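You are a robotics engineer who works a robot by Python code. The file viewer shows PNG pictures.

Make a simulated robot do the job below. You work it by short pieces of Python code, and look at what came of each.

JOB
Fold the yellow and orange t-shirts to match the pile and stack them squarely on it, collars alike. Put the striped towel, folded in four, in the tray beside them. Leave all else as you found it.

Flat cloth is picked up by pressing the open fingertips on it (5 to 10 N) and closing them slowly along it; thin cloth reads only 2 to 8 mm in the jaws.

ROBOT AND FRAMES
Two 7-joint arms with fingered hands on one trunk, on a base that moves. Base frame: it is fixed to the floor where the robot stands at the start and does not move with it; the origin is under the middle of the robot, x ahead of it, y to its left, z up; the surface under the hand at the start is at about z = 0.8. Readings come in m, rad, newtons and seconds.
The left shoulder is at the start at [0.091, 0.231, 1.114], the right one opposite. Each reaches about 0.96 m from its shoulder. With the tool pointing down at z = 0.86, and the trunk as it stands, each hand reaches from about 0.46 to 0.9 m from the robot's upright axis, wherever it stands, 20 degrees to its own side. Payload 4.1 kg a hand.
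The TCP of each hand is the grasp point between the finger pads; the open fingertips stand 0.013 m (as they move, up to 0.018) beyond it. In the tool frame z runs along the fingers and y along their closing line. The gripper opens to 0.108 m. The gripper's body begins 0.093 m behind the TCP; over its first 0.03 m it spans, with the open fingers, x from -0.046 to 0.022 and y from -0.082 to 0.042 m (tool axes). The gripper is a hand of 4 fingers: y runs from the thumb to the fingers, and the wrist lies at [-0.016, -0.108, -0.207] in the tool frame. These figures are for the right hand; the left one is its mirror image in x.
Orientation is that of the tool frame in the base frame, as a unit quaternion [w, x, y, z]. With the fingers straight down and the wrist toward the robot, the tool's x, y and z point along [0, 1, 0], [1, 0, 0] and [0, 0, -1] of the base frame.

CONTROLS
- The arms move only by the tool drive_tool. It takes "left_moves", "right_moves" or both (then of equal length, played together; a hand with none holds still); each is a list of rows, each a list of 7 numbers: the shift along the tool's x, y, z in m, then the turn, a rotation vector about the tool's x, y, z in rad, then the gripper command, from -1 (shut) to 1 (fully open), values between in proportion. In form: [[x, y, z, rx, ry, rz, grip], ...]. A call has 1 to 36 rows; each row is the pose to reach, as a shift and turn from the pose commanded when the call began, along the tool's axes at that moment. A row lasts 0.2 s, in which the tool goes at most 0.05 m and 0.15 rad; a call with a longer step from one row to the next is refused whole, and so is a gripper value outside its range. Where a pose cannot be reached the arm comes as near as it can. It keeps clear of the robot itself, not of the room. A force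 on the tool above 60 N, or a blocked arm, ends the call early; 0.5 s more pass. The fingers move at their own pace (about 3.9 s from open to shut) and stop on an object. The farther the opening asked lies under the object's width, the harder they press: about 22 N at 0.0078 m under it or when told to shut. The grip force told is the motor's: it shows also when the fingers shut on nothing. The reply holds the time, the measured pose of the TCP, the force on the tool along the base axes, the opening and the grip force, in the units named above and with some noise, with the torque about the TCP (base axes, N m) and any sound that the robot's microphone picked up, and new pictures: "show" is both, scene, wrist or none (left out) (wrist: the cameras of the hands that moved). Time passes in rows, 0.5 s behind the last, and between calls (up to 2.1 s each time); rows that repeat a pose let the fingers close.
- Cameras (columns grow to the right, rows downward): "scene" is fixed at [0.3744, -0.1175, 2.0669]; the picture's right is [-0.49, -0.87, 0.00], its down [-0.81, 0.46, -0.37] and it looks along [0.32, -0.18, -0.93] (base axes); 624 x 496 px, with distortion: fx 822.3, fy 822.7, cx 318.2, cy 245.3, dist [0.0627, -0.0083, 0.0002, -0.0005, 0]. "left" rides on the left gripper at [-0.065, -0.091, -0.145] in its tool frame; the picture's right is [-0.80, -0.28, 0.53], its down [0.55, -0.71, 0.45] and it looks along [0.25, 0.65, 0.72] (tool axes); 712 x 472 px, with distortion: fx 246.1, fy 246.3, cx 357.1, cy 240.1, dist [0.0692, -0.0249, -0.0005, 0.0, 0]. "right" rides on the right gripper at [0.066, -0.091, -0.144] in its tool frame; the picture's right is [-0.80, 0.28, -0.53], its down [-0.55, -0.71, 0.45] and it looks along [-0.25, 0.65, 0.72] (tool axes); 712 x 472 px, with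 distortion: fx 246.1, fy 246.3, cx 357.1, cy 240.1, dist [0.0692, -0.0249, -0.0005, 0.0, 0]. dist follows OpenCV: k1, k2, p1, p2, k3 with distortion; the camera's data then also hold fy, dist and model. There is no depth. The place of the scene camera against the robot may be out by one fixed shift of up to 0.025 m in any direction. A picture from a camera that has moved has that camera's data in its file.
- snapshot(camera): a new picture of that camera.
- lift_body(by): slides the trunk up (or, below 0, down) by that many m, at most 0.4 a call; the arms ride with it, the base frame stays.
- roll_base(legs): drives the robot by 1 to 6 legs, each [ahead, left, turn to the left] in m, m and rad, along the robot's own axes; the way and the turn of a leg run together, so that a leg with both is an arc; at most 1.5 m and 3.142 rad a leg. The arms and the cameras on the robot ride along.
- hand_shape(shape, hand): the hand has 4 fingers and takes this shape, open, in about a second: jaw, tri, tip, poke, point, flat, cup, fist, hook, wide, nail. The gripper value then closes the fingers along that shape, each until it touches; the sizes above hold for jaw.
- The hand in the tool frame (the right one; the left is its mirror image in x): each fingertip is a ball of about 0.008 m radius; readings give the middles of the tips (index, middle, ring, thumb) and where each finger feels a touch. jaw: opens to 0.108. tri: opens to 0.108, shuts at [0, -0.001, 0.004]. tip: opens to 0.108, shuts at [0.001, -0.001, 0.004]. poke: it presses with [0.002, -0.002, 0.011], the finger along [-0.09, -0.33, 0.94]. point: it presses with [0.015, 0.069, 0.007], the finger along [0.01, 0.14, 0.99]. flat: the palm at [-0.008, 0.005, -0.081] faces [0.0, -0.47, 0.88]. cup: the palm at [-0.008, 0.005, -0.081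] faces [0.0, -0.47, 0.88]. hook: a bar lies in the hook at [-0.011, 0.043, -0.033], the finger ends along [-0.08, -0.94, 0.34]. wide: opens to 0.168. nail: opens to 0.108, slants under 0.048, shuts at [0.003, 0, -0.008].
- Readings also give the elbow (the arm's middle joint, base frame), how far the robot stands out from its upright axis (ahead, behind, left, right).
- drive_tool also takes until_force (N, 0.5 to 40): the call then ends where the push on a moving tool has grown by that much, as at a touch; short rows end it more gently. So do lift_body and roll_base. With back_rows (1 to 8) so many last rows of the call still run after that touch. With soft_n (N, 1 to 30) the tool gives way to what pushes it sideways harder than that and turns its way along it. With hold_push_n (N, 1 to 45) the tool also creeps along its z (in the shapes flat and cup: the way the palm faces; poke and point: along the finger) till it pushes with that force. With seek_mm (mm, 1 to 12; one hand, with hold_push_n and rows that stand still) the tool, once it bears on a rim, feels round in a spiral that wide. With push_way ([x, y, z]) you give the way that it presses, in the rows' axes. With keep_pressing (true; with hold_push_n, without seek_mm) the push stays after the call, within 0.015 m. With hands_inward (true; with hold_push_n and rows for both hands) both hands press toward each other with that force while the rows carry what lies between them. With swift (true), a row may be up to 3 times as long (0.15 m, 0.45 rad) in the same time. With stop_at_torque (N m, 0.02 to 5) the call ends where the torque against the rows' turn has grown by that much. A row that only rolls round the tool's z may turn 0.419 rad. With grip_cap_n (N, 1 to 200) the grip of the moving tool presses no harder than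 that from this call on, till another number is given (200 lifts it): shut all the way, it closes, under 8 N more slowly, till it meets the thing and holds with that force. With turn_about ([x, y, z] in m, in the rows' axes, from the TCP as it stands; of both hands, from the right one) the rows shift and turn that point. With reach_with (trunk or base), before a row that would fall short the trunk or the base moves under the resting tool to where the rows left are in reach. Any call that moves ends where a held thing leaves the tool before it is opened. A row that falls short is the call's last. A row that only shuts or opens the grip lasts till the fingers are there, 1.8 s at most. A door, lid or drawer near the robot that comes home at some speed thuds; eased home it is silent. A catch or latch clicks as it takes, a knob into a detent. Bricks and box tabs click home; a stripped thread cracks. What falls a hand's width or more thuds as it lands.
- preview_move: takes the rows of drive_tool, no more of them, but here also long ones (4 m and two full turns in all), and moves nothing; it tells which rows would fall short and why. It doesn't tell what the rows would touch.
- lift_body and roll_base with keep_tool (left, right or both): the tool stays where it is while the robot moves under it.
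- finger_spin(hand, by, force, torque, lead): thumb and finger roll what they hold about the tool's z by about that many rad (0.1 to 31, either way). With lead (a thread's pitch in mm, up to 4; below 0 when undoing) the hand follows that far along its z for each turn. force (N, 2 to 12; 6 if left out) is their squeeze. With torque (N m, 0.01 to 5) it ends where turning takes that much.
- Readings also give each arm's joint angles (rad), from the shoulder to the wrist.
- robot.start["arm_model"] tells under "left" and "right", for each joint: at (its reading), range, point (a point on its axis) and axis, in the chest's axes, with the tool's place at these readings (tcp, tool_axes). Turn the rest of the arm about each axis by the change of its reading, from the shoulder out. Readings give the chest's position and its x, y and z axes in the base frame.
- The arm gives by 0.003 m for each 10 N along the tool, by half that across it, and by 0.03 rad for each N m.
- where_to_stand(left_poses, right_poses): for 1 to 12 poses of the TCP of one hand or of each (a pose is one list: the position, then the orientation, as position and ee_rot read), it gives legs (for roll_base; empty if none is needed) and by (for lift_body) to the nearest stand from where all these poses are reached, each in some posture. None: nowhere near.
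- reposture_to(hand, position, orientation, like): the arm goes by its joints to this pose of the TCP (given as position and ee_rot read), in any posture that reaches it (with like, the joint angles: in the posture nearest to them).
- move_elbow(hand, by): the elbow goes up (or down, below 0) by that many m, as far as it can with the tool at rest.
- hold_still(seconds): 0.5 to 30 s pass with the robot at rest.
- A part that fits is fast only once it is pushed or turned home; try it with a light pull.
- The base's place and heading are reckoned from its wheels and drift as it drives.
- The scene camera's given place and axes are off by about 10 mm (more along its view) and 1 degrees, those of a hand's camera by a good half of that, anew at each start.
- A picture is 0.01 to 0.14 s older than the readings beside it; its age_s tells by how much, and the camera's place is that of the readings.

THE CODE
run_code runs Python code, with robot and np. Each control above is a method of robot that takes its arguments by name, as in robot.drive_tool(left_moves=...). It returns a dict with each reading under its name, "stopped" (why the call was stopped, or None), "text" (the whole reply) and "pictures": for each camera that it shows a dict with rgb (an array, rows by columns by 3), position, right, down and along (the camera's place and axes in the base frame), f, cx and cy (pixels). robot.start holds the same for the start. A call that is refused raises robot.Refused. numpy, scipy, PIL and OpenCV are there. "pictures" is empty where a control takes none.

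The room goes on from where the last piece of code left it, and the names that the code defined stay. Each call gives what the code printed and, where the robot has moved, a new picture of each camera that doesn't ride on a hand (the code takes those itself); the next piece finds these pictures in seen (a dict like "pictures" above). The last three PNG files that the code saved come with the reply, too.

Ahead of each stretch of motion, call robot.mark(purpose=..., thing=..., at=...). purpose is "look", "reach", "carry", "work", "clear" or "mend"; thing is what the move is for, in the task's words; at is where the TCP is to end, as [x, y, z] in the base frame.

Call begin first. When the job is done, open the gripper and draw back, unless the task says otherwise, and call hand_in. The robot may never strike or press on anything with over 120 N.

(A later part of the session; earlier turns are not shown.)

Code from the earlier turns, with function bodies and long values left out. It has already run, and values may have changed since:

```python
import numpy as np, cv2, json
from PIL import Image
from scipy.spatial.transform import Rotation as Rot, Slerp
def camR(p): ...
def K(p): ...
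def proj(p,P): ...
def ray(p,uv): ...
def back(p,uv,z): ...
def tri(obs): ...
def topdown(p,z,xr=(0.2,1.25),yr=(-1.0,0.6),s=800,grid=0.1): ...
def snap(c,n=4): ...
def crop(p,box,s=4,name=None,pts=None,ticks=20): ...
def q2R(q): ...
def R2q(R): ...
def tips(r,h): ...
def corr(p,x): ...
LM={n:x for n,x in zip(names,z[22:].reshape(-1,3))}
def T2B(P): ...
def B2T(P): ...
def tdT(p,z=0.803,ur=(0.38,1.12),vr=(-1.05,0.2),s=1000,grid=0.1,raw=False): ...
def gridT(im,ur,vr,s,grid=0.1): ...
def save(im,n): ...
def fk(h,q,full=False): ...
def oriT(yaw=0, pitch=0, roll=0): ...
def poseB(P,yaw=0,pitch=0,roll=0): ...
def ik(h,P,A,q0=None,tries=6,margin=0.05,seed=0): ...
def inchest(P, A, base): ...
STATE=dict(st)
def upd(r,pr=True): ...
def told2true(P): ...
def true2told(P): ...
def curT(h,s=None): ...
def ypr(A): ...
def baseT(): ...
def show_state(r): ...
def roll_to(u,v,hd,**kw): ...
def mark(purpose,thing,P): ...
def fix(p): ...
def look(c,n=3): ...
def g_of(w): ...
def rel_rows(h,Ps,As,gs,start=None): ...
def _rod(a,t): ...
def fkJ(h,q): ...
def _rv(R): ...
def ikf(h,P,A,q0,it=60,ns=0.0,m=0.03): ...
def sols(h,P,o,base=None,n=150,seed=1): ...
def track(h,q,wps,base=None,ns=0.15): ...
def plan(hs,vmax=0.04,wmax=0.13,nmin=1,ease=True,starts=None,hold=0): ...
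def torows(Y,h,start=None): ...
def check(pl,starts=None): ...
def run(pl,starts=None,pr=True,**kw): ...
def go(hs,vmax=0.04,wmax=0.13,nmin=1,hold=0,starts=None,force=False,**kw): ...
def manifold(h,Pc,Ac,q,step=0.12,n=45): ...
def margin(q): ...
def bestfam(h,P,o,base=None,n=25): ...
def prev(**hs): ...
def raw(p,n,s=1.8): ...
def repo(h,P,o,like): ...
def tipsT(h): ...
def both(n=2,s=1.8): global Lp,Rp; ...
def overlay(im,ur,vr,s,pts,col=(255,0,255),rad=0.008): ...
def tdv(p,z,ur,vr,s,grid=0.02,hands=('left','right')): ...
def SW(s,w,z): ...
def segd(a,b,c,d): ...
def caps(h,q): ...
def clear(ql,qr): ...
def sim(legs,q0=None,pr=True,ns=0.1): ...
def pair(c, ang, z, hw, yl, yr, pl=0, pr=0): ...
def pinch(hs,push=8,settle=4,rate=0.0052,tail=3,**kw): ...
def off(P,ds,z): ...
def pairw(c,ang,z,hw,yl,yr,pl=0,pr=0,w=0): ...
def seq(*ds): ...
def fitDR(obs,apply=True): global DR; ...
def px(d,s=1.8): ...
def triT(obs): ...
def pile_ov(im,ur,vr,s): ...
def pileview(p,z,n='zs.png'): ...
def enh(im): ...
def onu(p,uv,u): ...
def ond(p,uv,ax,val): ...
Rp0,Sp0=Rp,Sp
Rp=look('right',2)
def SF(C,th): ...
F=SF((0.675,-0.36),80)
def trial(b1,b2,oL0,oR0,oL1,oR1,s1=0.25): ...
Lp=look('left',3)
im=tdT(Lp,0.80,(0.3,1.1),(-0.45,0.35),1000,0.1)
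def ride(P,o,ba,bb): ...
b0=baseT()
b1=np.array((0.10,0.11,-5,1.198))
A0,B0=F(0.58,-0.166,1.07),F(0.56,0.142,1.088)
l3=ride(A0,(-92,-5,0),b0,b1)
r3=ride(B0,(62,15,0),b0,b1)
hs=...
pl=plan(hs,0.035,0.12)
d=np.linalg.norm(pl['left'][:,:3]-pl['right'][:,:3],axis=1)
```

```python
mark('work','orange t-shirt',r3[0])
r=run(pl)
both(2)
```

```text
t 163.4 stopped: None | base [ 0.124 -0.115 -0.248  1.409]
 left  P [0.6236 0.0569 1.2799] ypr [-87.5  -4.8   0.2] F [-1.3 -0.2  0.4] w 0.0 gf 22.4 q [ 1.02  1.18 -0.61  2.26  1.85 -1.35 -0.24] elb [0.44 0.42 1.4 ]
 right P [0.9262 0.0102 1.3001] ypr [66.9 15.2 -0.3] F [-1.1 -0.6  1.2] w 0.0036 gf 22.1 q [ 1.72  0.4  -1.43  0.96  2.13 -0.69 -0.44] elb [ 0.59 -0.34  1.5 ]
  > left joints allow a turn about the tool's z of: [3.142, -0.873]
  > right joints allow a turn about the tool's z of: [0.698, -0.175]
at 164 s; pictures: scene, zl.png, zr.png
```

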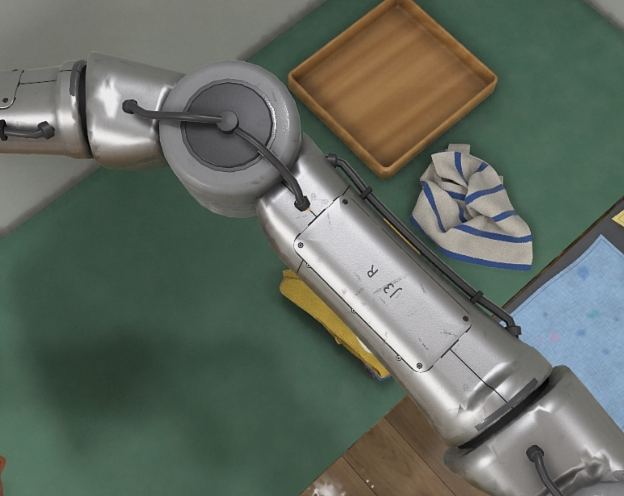

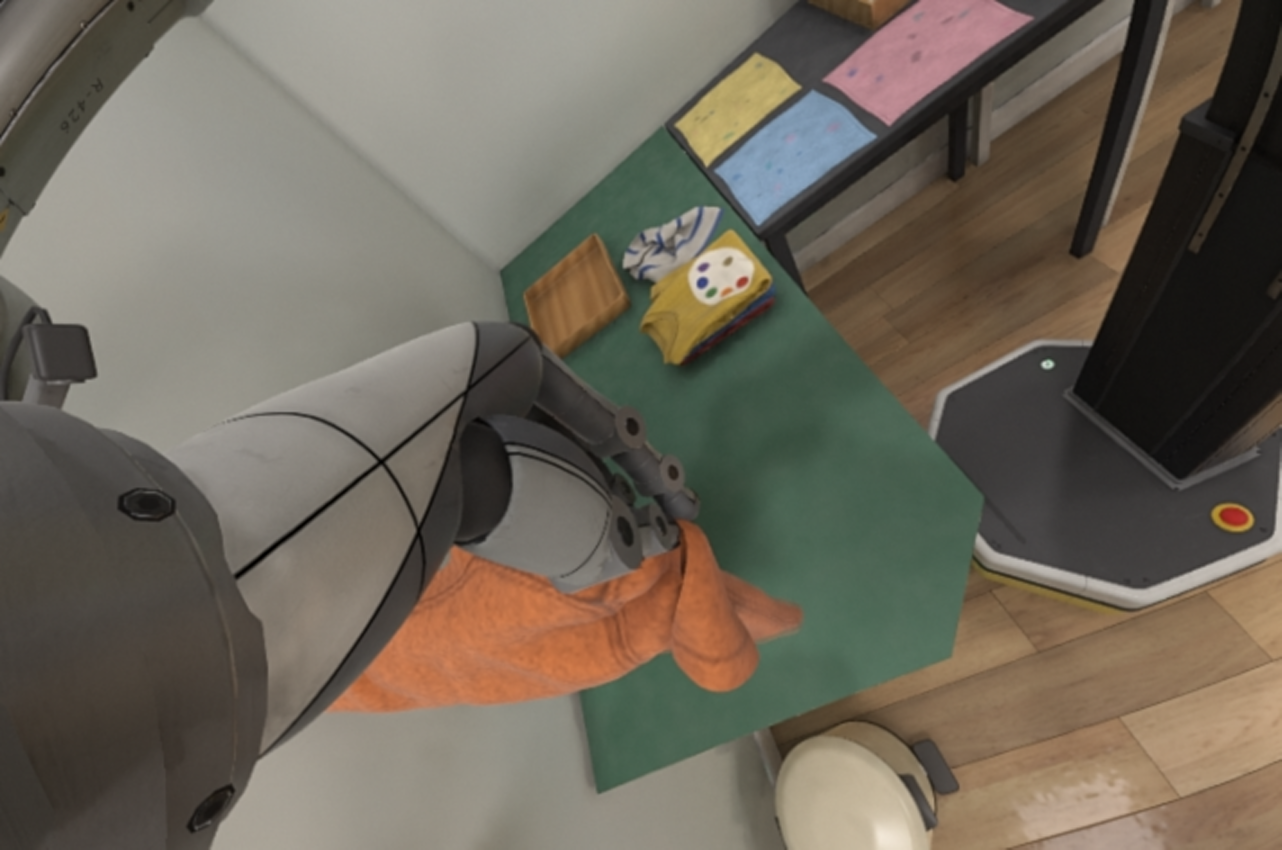

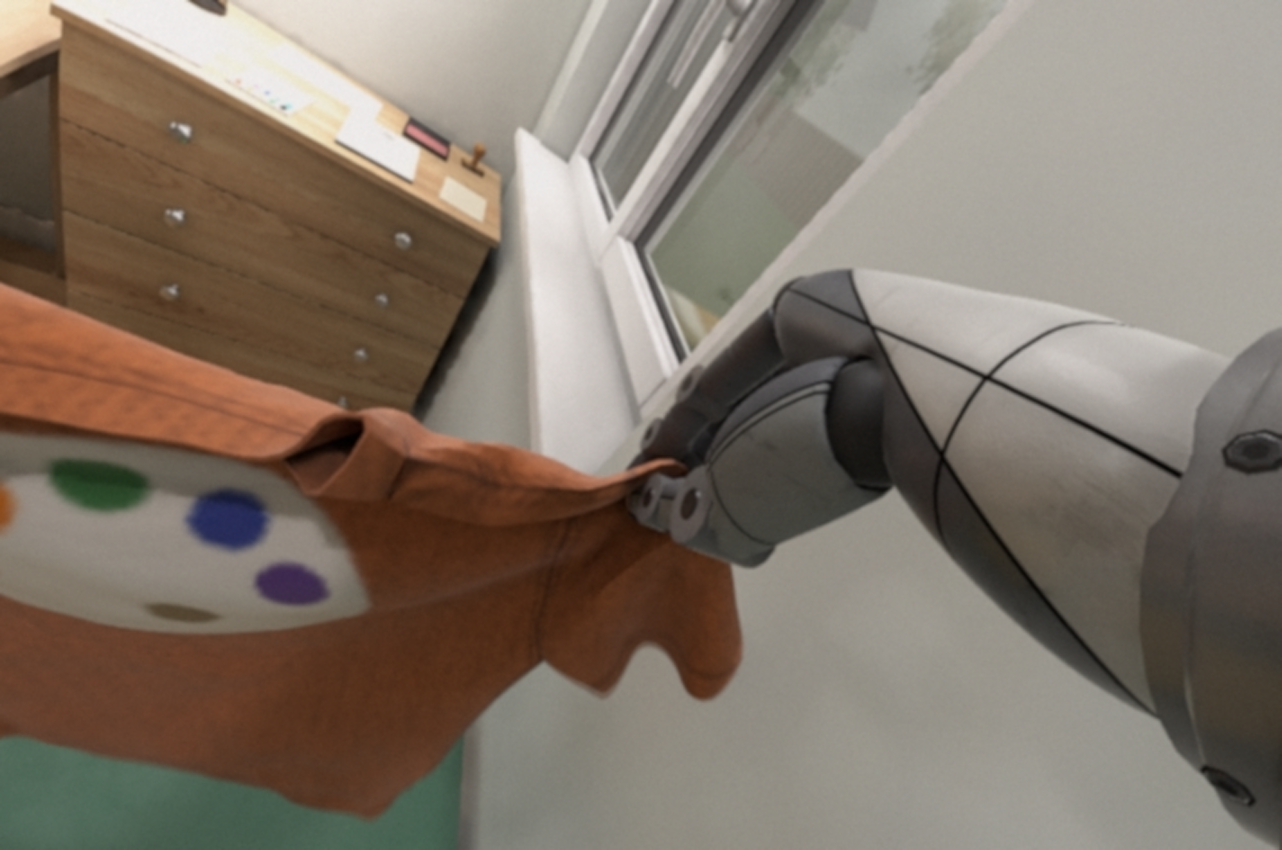

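```python
k=1/1.8
print('sill end wall',ond(Rp0,(697*k,345*k),0,1.05),'front corner',[ond(Rp0,(668*k,335*k),0,u) for u in (0.97,1.0,1.02)])
print('sill far corner',triT([(Rp0,(607*k,212*k)),(Rp,(518*k,130*k))]))
print('sill front edge now',[ond(Rp,(533*k,445*k),0,u) for u in (0.97,1.0,1.02)])
print('bin',[ond(Lp,(850*k,810*k),2,z) for z in (0.25,0.3,0.4)],ond(Lp,(935*k,765*k),2,0.02))
for n,uv in dict(hemB=(378,815),armpitB=(543,660),cuffB1=(605,695),cuffB2=(712,698),tipB=(318,497),seamB=(572,518)).items():
    print(n,[ond(Rp,(uv[0]*k,uv[1]*k),1,v) for v in (-0.03,0.01,0.04)])
```

```text
sill end wall [1.05   0.159  1.0797] front corner [array([0.97  , 0.1108, 1.0756]), array([1.    , 0.1743, 1.062 ]), array([1.02  , 0.2167, 1.0529])]
sill far corner (array([1.007 , 1.3077, 1.0755]), array([0.0151, 0.0151]))
sill front edge now [array([0.97  , 0.1984, 1.119 ]), array([1.    , 0.2537, 1.0625]), array([1.02  , 0.2906, 1.0248])]
bin [array([0.8688, 0.2906, 0.25  ]), array([0.8556, 0.2838, 0.3   ]), array([0.8292, 0.2703, 0.4   ])] [0.7076 0.2915 0.02  ]
hemB [array([ 0.9425, -0.03  ,  0.8868]), array([1.0326, 0.01  , 0.5157]), array([1.1001, 0.04  , 0.2373])]
armpitB [array([ 0.9075, -0.03  ,  1.2387]), array([0.9727, 0.01  , 1.1173]), array([1.0215, 0.04  , 1.0263])]
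cuffB1 [array([ 0.9707, -0.03  ,  1.1868]), array([1.0808, 0.01  , 1.0285]), array([1.1633, 0.04  , 0.9098])]
cuffB2 [array([ 1.0692, -0.03  ,  1.168 ]), array([1.2492, 0.01  , 0.9964]), array([1.3842, 0.04  , 0.8677])]
tipB [array([ 0.8182, -0.03  ,  1.3243]), array([0.8201, 0.01  , 1.2636]), array([0.8215, 0.04  , 1.2181])]
seamB [array([ 0.8661, -0.03  ,  1.3323]), array([0.9019, 0.01  , 1.2773]), array([0.9288, 0.04  , 1.236 ])]
at 164 s; pictures: none, as the robot has not moved
```

```python
b1=np.array((0.08,0.115,-5,1.198))
mark('carry','orange t-shirt',ride(curT('right')[0],(0,0,0),b1,baseT())[0])
r=roll_to(*b1[:3])
both(2)
```

```text
t 166.2 stopped: None | base [ 0.073  0.11  -5.118  1.409]
 left  P [0.5918 0.2455 1.2798] ypr [-92.3  -4.8   0.2] F [-0.1 -0.7 -0.1] w 0.0 gf 21.7 q [ 1.02  1.18 -0.61  2.26  1.85 -1.35 -0.24] elb [0.44 0.62 1.4 ]
 right P [0.8893 0.1741 1.2998] ypr [62.1 15.  -0.2] F [-1.  -0.6  0.1] w 0.0036 gf 22.4 q [ 1.72  0.4  -1.42  0.96  2.13 -0.69 -0.44] elb [ 0.52 -0.15  1.5 ]
at 166 s; pictures: scene, zl.png, zr.png
```

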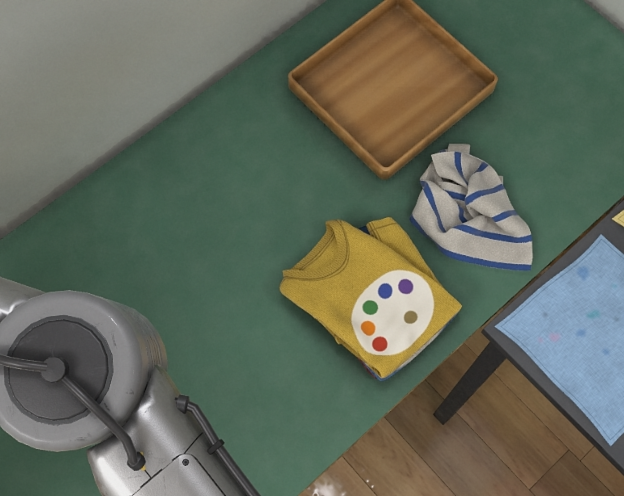

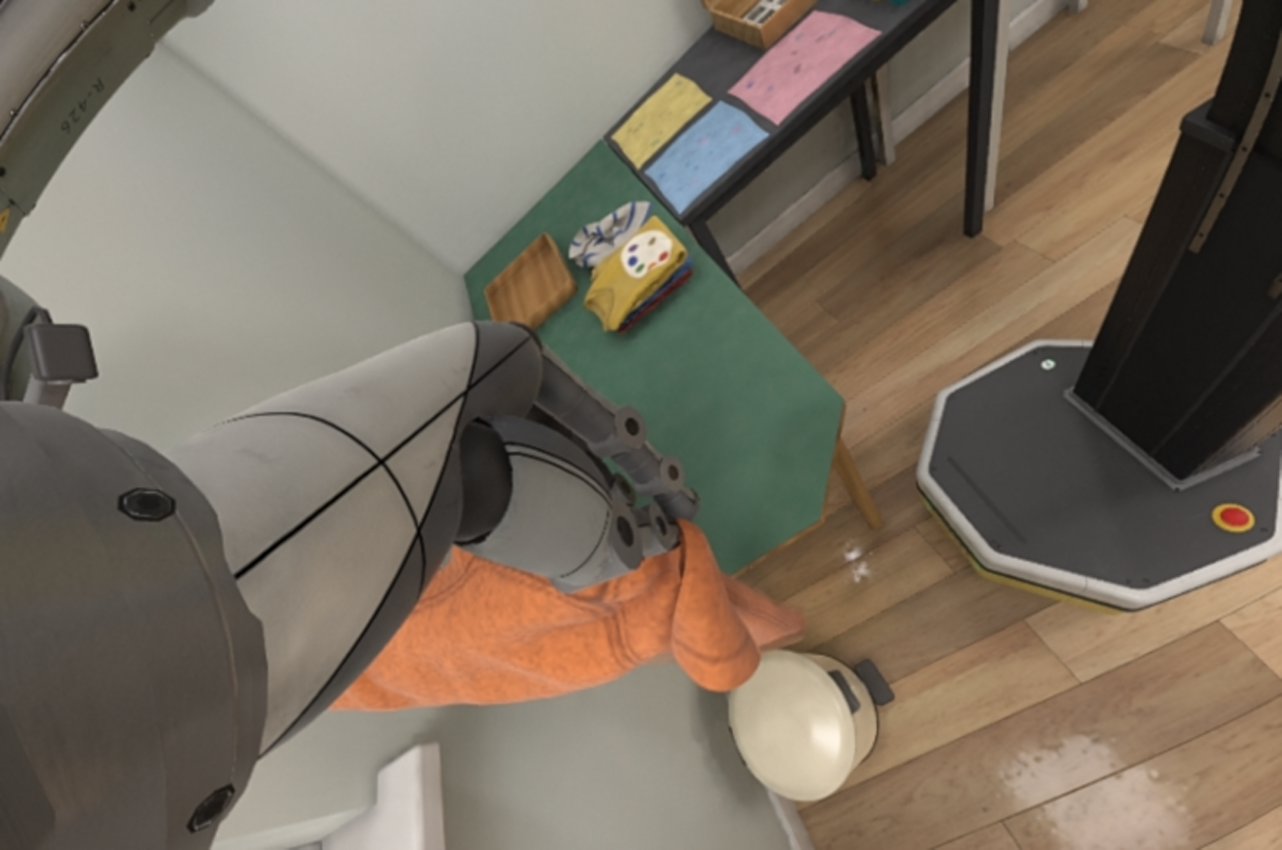

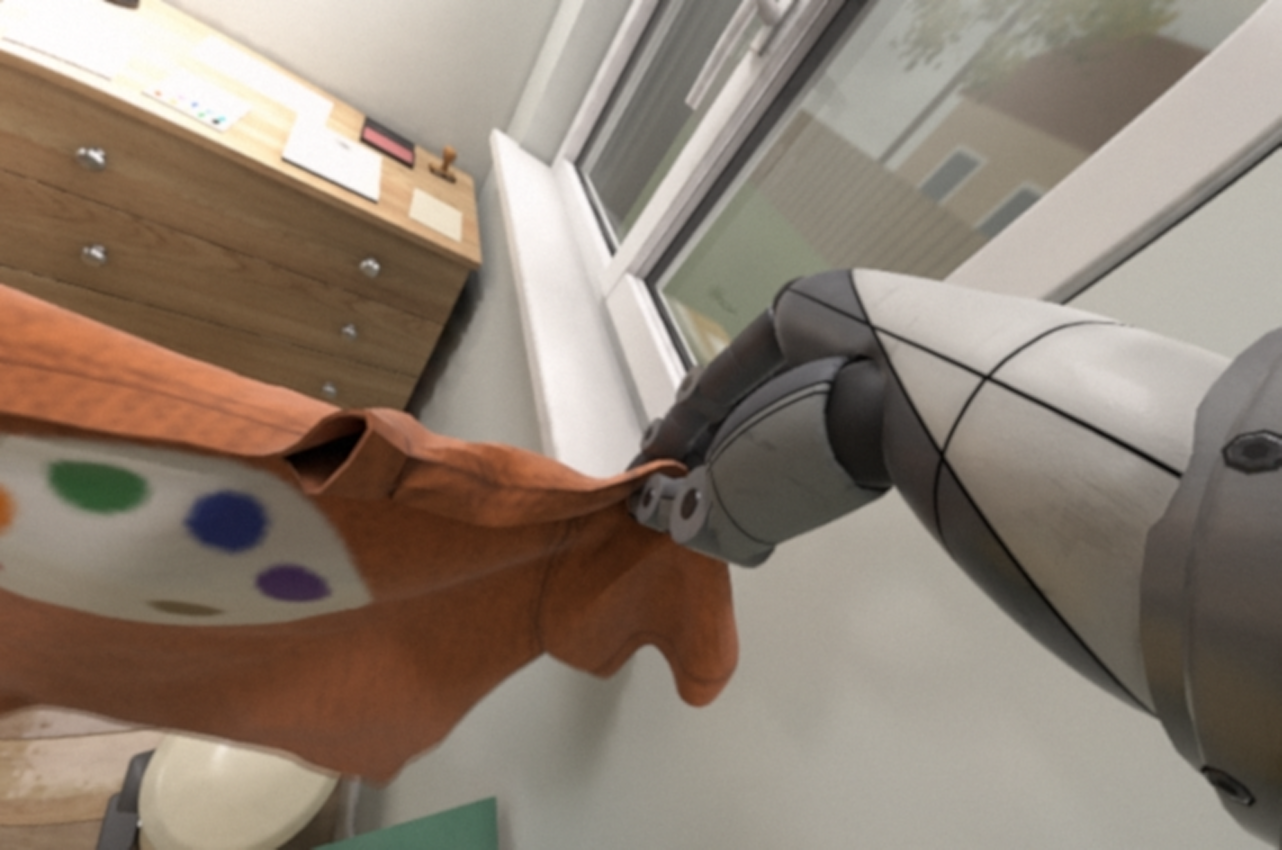

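```python
print('sill',[ond(Lp,(438*k,745*k),2,z) for z in (1.05,1.075)],ond(Lp,(380*k,768*k),2,1.075))
r=upd(robot.lift_body(by=-0.21))
both(2)
b1=baseT()
A1,B1=F(0.08,-0.170,0.87),F(0.065,0.158,0.87)
b2=np.array((0.10,-0.15,-10,b1[3]))
print(ride(A1,(-88,-30,0),b1,b2),ride(B1,(65,35,0),b1,b2))
```

```text
sill [array([1.0054, 0.1911, 1.05  ]), array([0.9747, 0.1996, 1.075 ])] [1.0612 0.1868 1.075 ]
t 171.7 stopped: None | base [ 0.073  0.11  -5.118  1.199]
 left  P [0.5915 0.2443 1.071 ] ypr [-92.3  -4.8   0.3] F [-1.3  0.3  0.7] w 0.0 gf 21.5 q [ 1.03  1.18 -0.61  2.25  1.85 -1.35 -0.24] elb [0.44 0.62 1.19]
 right P [0.8885 0.1725 1.0906] ypr [62.1 15.1 -0.2] F [-0.6  0.   1. ] w 0.0036 gf 22.1 q [ 1.72  0.4  -1.42  0.95  2.14 -0.69 -0.45] elb [ 0.52 -0.15  1.28]
(array([0.5017, 0.0448, 0.87  ]), (np.float64(-83.11802429449857), -30, 0)) (array([0.8271, 0.0006, 0.87  ]), (np.float64(69.88197570550143), 35, 0))
at 172 s; pictures: scene, zl.png, zr.png
```

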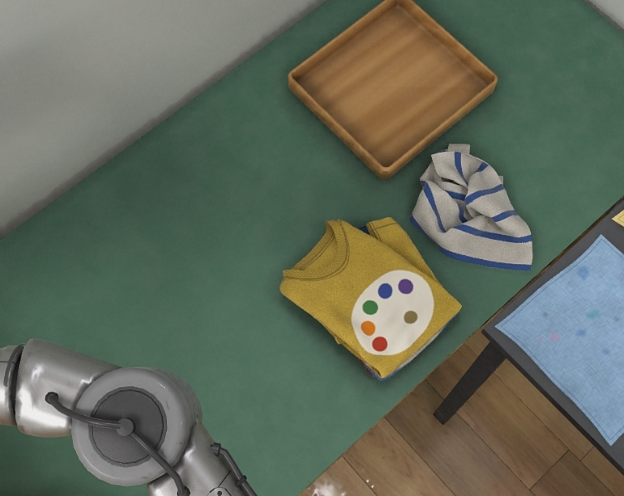

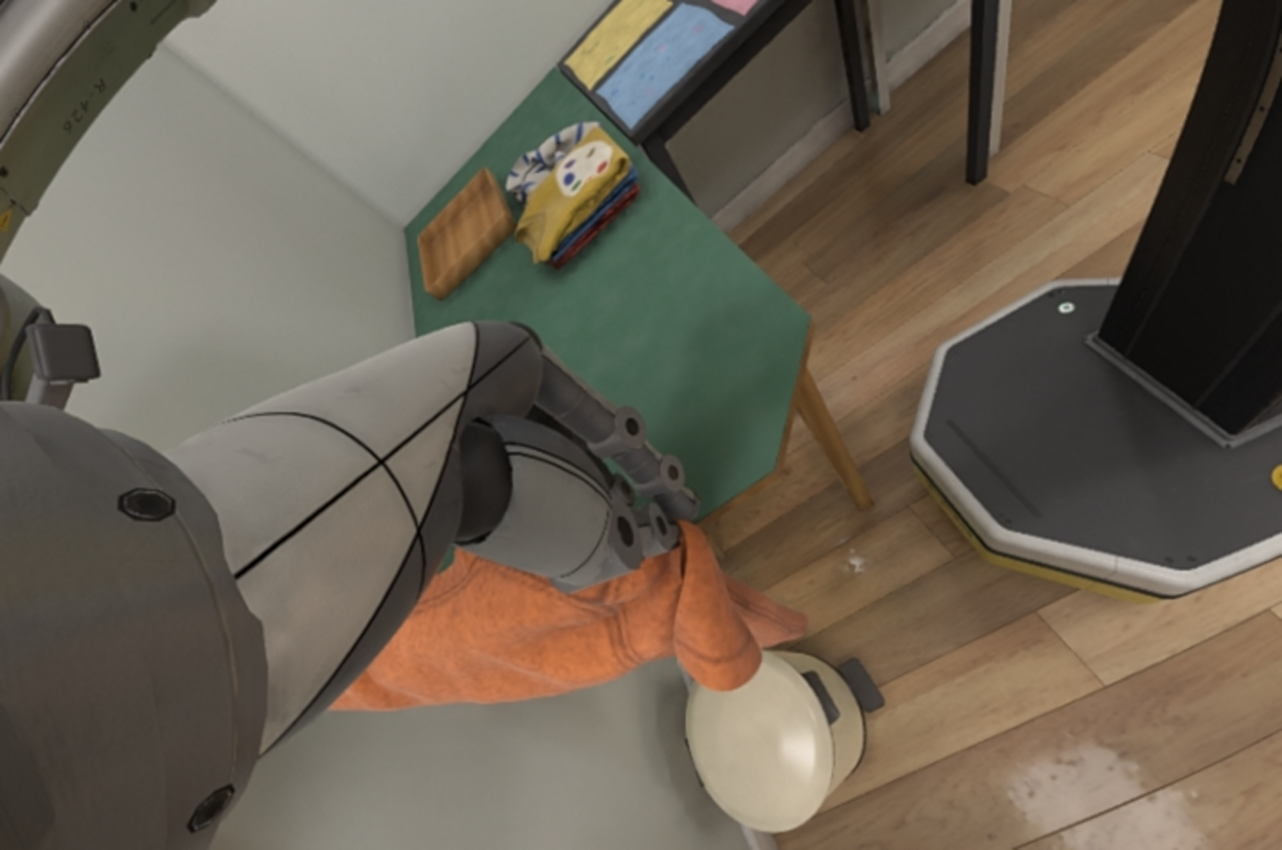

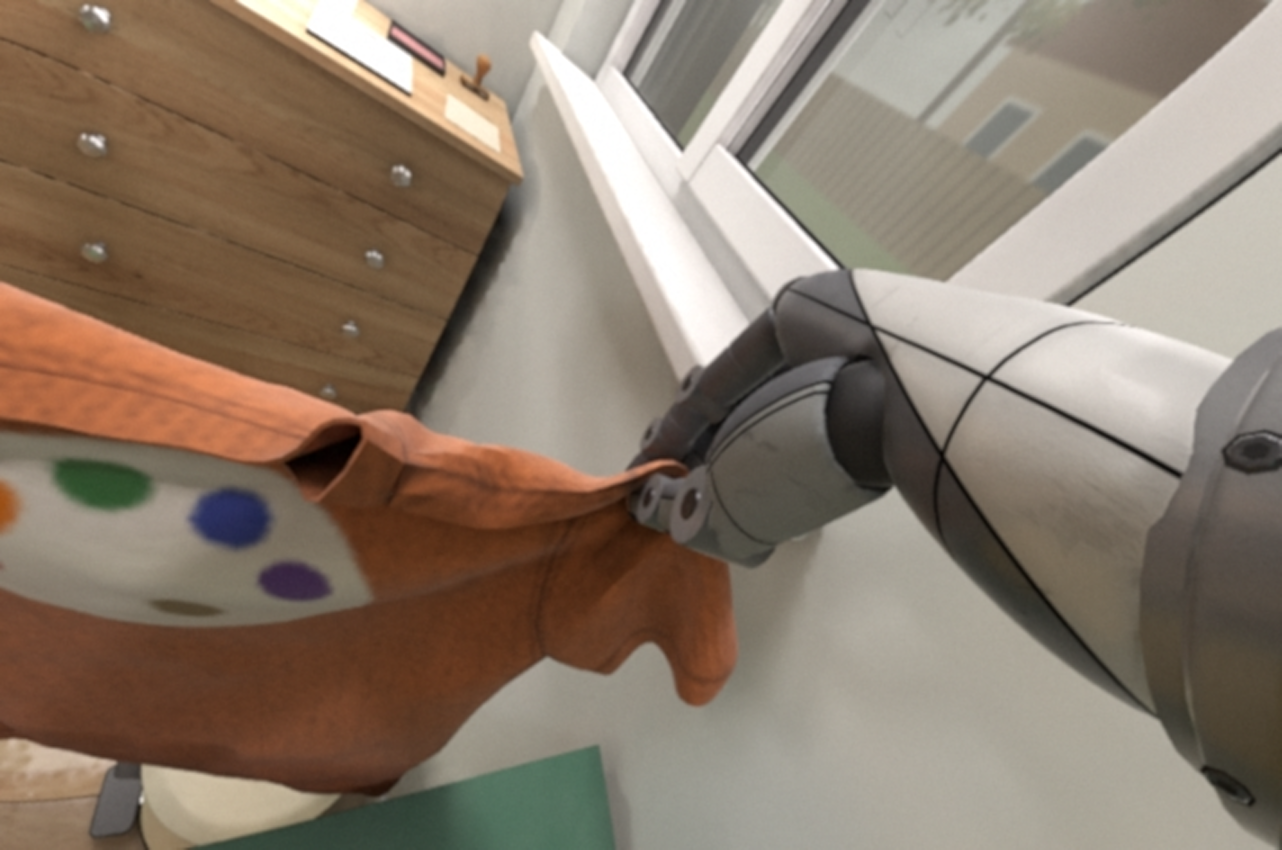

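```python
hs={'left':[((0.568,0.15,0.99),(-88,-15,0),0),((0.548,0.055,0.895),(-83,-28,0),0)],
    'right':[((0.882,0.09,1.00),(65,25,0),0),((0.870,0.008,0.90),(69,35,0),0)]}
pl=plan(hs,0.03,0.12); print(np.linalg.norm(pl['left'][:,:3]-pl['right'][:,:3],axis=1).round(3))
q=sim([(b1,{h:(pl[h][k,:3],pl[h][k,3:6]) for h in pl}) for k in (3,7,-1)])
assert check(pl)
mark('work','orange t-shirt',F(0.065,0.158,0.83))
r=run(pl); both(2)
```

```text
[0.309 0.312 0.314 0.317 0.32  0.322 0.324 0.325 0.325 0.325]
 l err 0.000 m 0.24 [ 1.1  1.  -0.9  2.3  1.6 -1.4  0. ] ez 1.16 | r err 0.000 m 0.81 [ 1.4  0.5 -1.2  1.   2.1 -0.7 -0.7] ez 1.20 | clr 0.168
 l err 0.000 m 0.37 [ 1.2  0.7 -1.2  2.1  1.3 -1.4  0.3] ez 1.14 | r err 0.000 m 0.78 [ 1.1  0.5 -0.8  0.9  2.1 -0.8 -1.1] ez 1.09 | clr 0.168
 l err 0.000 m 0.46 [ 1.3  0.6 -1.3  2.1  1.3 -1.4  0.4] ez 1.14 | r err 0.000 m 0.77 [ 1.1  0.4 -0.7  0.8  2.1 -1.  -1.3] ez 1.07 | clr 0.167
preview 10 rows: ['every row is in reach']
t 175.5 stopped: None | base [ 0.073  0.11  -5.118  1.199]
 left  P [0.5488 0.054  0.8938] ypr [-83.1 -28.1  -0.1] F [ 1.5  0.7 -0.4] w 0.0 gf 21.7 q [ 1.17  0.51 -1.21  2.08  1.23 -1.55  0.36] elb [0.54 0.4  1.1 ]
 right P [0.8717 0.0063 0.899 ] ypr [69.1 34.9 -0. ] F [-1.9  0.3  1.2] w 0.0036 gf 22.0 q [ 1.12  0.54 -0.89  0.91  2.31 -0.84 -1.31] elb [ 0.48 -0.27  1.09]
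  > left joints allow a turn about the tool's z of: [3.316, -2.443]
  > right joints allow a turn about the tool's z of: [1.047, -0.175]
at 176 s; pictures: scene, zl.png, zr.png
```

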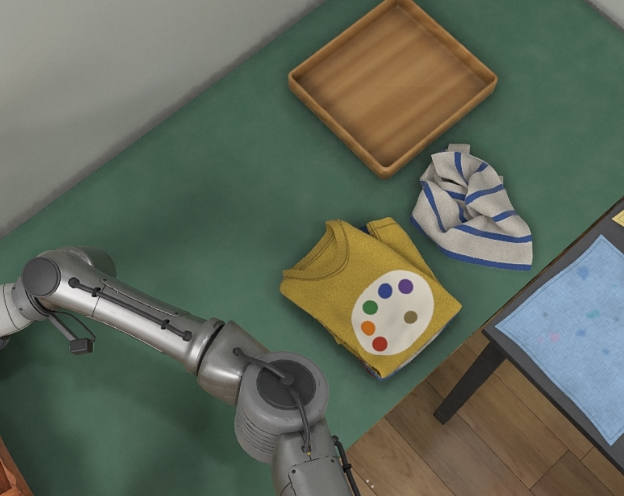

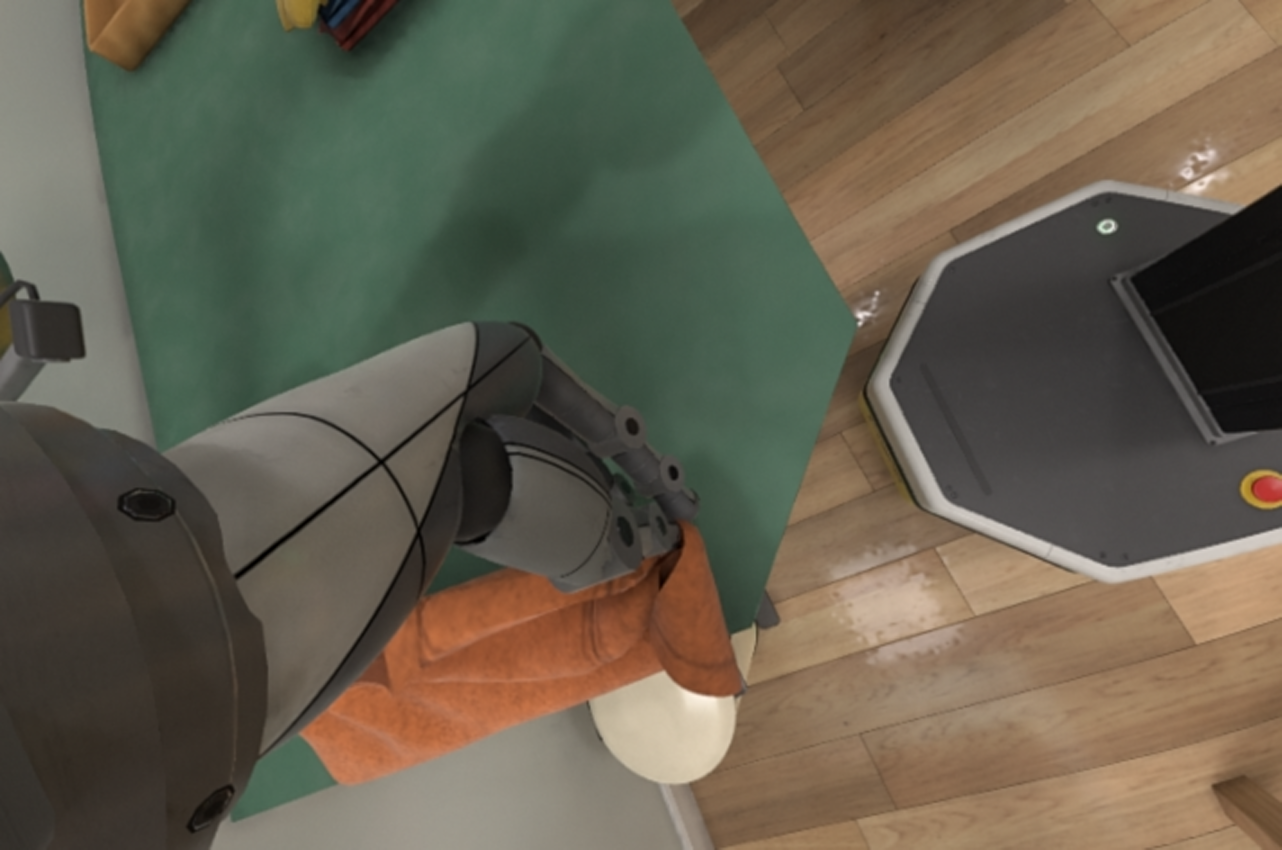

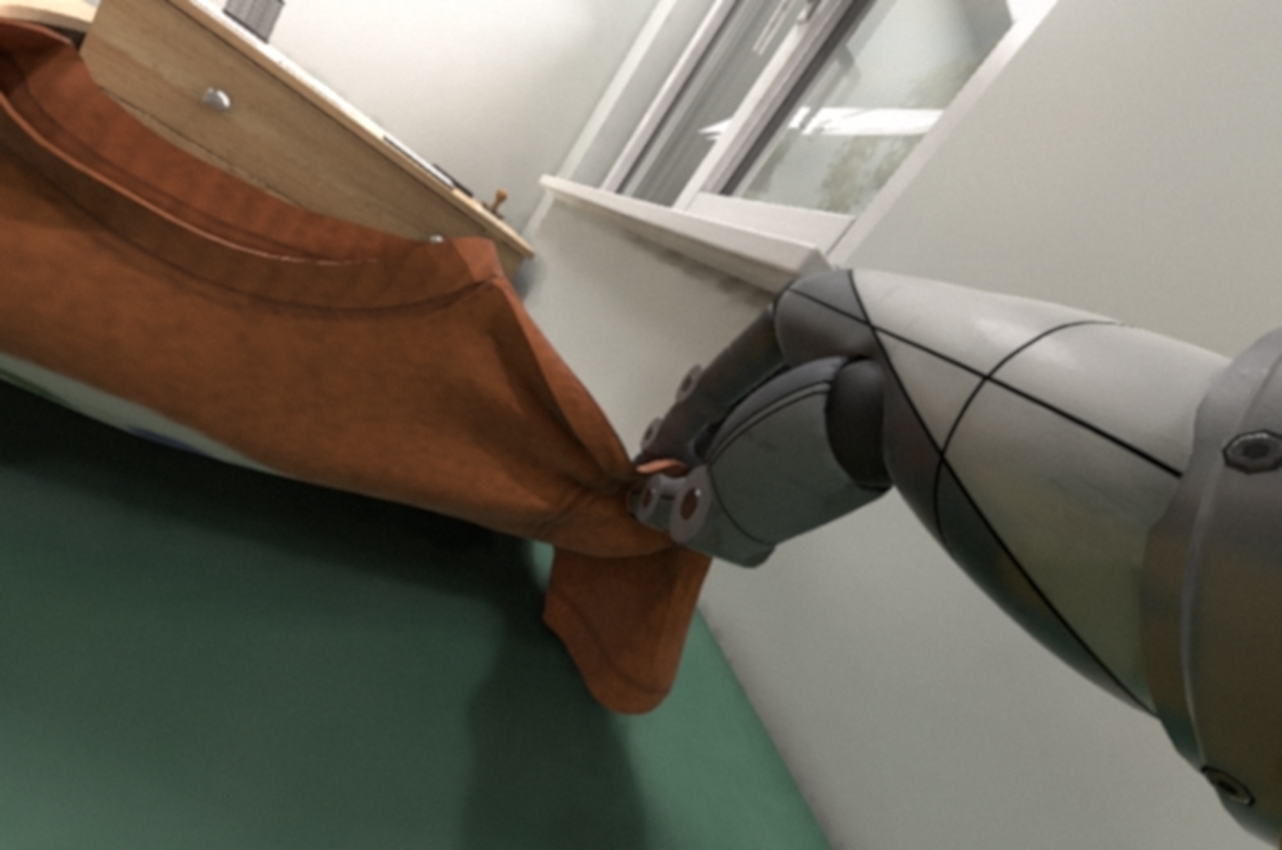

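```python
r=roll_to(0.08,-0.125,-10)
both(2); Sp=look('scene',2)
```

```text
t 179.0 stopped: None | base [ 0.082 -0.13  -9.358  1.199]
 left  P [ 0.5499 -0.2207  0.8939] ypr [-87.6 -28.1  -0.1] F [ 1.3 -0.4 -0.4] w 0.0 gf 21.8 q [ 1.17  0.51 -1.21  2.08  1.23 -1.55  0.36] elb [0.57 0.12 1.1 ]
 right P [ 0.8681 -0.2935  0.8986] ypr [64.5 34.9 -0. ] F [-2.2 -0.3  1.7] w 0.0036 gf 21.9 q [ 1.12  0.54 -0.89  0.9   2.31 -0.84 -1.31] elb [ 0.46 -0.53  1.09]
at 179 s; pictures: scene, zl.png, zr.png
```

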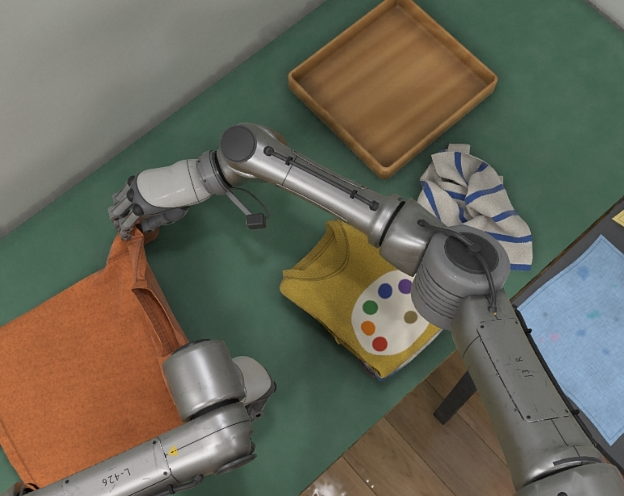

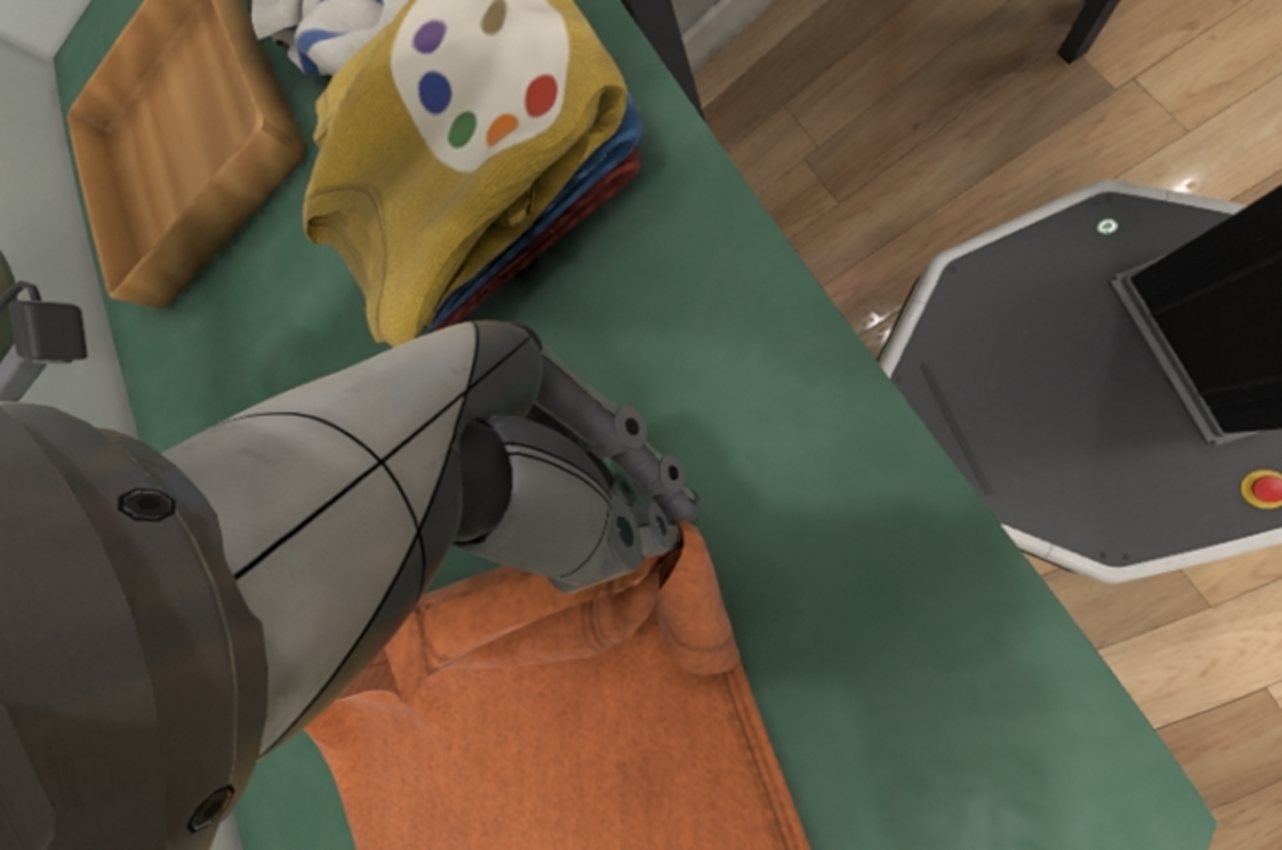

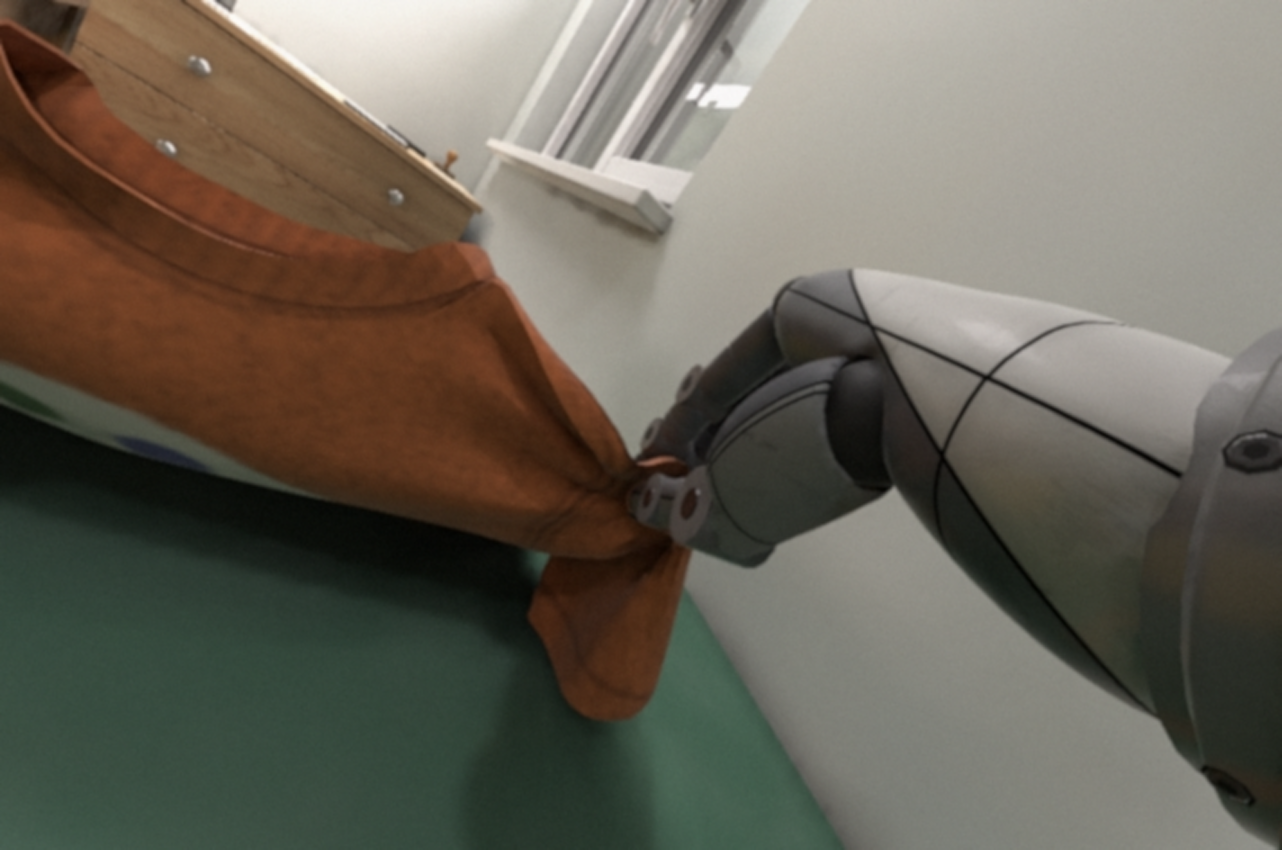

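```python
print({k:B2T(v).round(4) for k,v in LM.items()})
for n,v in dict(yb=(0.5547,-0.5219,0.863),yg=(0.5505,-0.4874,0.862),yo=(0.529,-0.4624,0.867),yp=(0.538,-0.5486,0.8705)).items(): LM[n]=T2B(np.array(v))
print(proj(Lp,np.array([LM[n] for n in ('yb','yg','yo','yp')]))*1.8)
print(proj(Sp,np.array([LM[n] for n in ('yb','yg','yo','yp')])))
for uv in [(610,720),(530,612),(655,695)]: print([ond(Rp,(uv[0]*k,uv[1]*k),2,z) for z in (0.80,0.82)])
Image.fromarray(tdT(Sp,0.803,(0.40,1.05),(-0.5,0.2),1200,0.05)).save('c1.png')
```

```text
{'blue': array([ 0.531 , -0.528 ,  0.8316]), 'cf': array([ 0.7939, -0.3533,  0.7991]), 'cn': array([ 0.6867, -0.3541,  0.7988]), 'green': array([ 0.5318, -0.4928,  0.8322]), 'ob': array([ 0.8222, -0.504 ,  0.845 ]), 'olive': array([ 0.474 , -0.5246,  0.8321]), 'oo': array([ 0.8319, -0.5199,  0.8803]), 'orange': array([ 0.5112, -0.4664,  0.8359]), 'orr': array([ 0.8483, -0.5672,  0.8449]), 'purple': array([ 0.5117, -0.5558,  0.8329]), 'red': array([ 0.482 , -0.4622,  0.8374]), 'sc': array([ 0.4098, -0.6299,  0.7973]), 'sf': array([ 0.8819, -0.3099,  0.8006]), 'slf': array([ 1.0023, -0.2384,  0.7994]), 'sln': array([ 0.479 , -0.2394,  0.8003]), 'sn': array([ 0.5996, -0.3112,  0.798 ]), 'tc': array([ 0.4363, -0.7408,  0.8006])}
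[[430.97    85.5263]
 [459.1651 122.9944]
 [496.8629 122.0575]
 [423.3467  23.6014]]
[[384.219  290.466 ]
 [369.3996 307.1259]
 [367.1445 327.2518]
 [405.0803 285.6375]]
[array([ 0.9096, -0.3208,  0.8   ]), array([ 0.8882, -0.3324,  0.82  ])]
[array([ 0.8802, -0.265 ,  0.8   ]), array([ 0.8626, -0.2837,  0.82  ])]
[array([ 0.9475, -0.3098,  0.8   ]), array([ 0.9213, -0.3228,  0.82  ])]
at 179 s; pictures: c1.png
```

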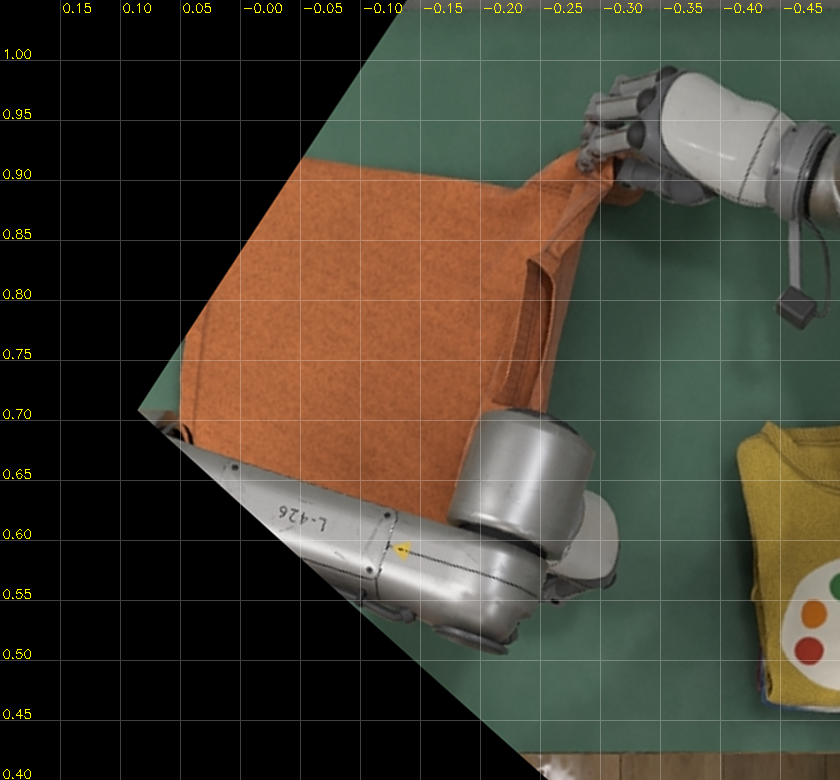

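```python
hs={'left':[((0.527,-0.238,0.862),(-88,-30,0),0),((0.510,-0.256,0.829),(-88,-32,0),0)],
    'right':[((0.843,-0.311,0.864),(66,36,0),0),((0.822,-0.328,0.830),(68,38,0),0)]}
pl=plan(hs,0.016,0.12); print(np.linalg.norm(pl['left'][:,:3]-pl['right'][:,:3],axis=1).round(3))
q=sim([(baseT(),{h:(pl[h][k,:3],pl[h][k,3:6]) for h in pl}) for k in (3,-1)])
assert check(pl)
r=run(pl); both(2)
```

```text
[0.326 0.326 0.325 0.324 0.322 0.321 0.32 ]
 l err 0.000 m 0.50 [ 1.2  0.4 -1.3  2.   1.2 -1.5  0.4] ez 1.09 | r err 0.000 m 0.65 [ 1.   0.5 -0.7  0.8  2.2 -1.  -1.4] ez 1.05 | clr 0.170
 l err 0.000 m 0.55 [ 1.2  0.4 -1.4  2.   1.2 -1.5  0.4] ez 1.08 | r err 0.000 m 0.68 [ 0.9  0.5 -0.6  0.8  2.2 -1.1 -1.5] ez 1.03 | clr 0.162
preview 7 rows: ['every row is in reach']
t 181.0 stopped: None | base [ 0.082 -0.13  -9.358  1.199]
 left  P [ 0.5102 -0.2567  0.8292] ypr [-88.  -31.9   0.1] F [ 0.5  0.4 -0.2] w 0.0 gf 22.5 q [ 1.13  0.35 -1.34  1.98  1.11 -1.54  0.43] elb [0.56 0.07 1.06]
 right P [ 0.8215 -0.3279  0.8294] ypr [67.9 38.2  0.1] F [-3.3 -0.5  2.2] w 0.0036 gf 22.2 q [ 0.96  0.53 -0.76  0.86  2.33 -0.99 -1.51] elb [ 0.43 -0.55  1.04]
  > left joints allow a turn about the tool's z of: [2.269, -2.269]
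  > right joints allow a turn about the tool's z of: [1.222, -0.175]
at 181 s; pictures: scene, zl.png, zr.png
```

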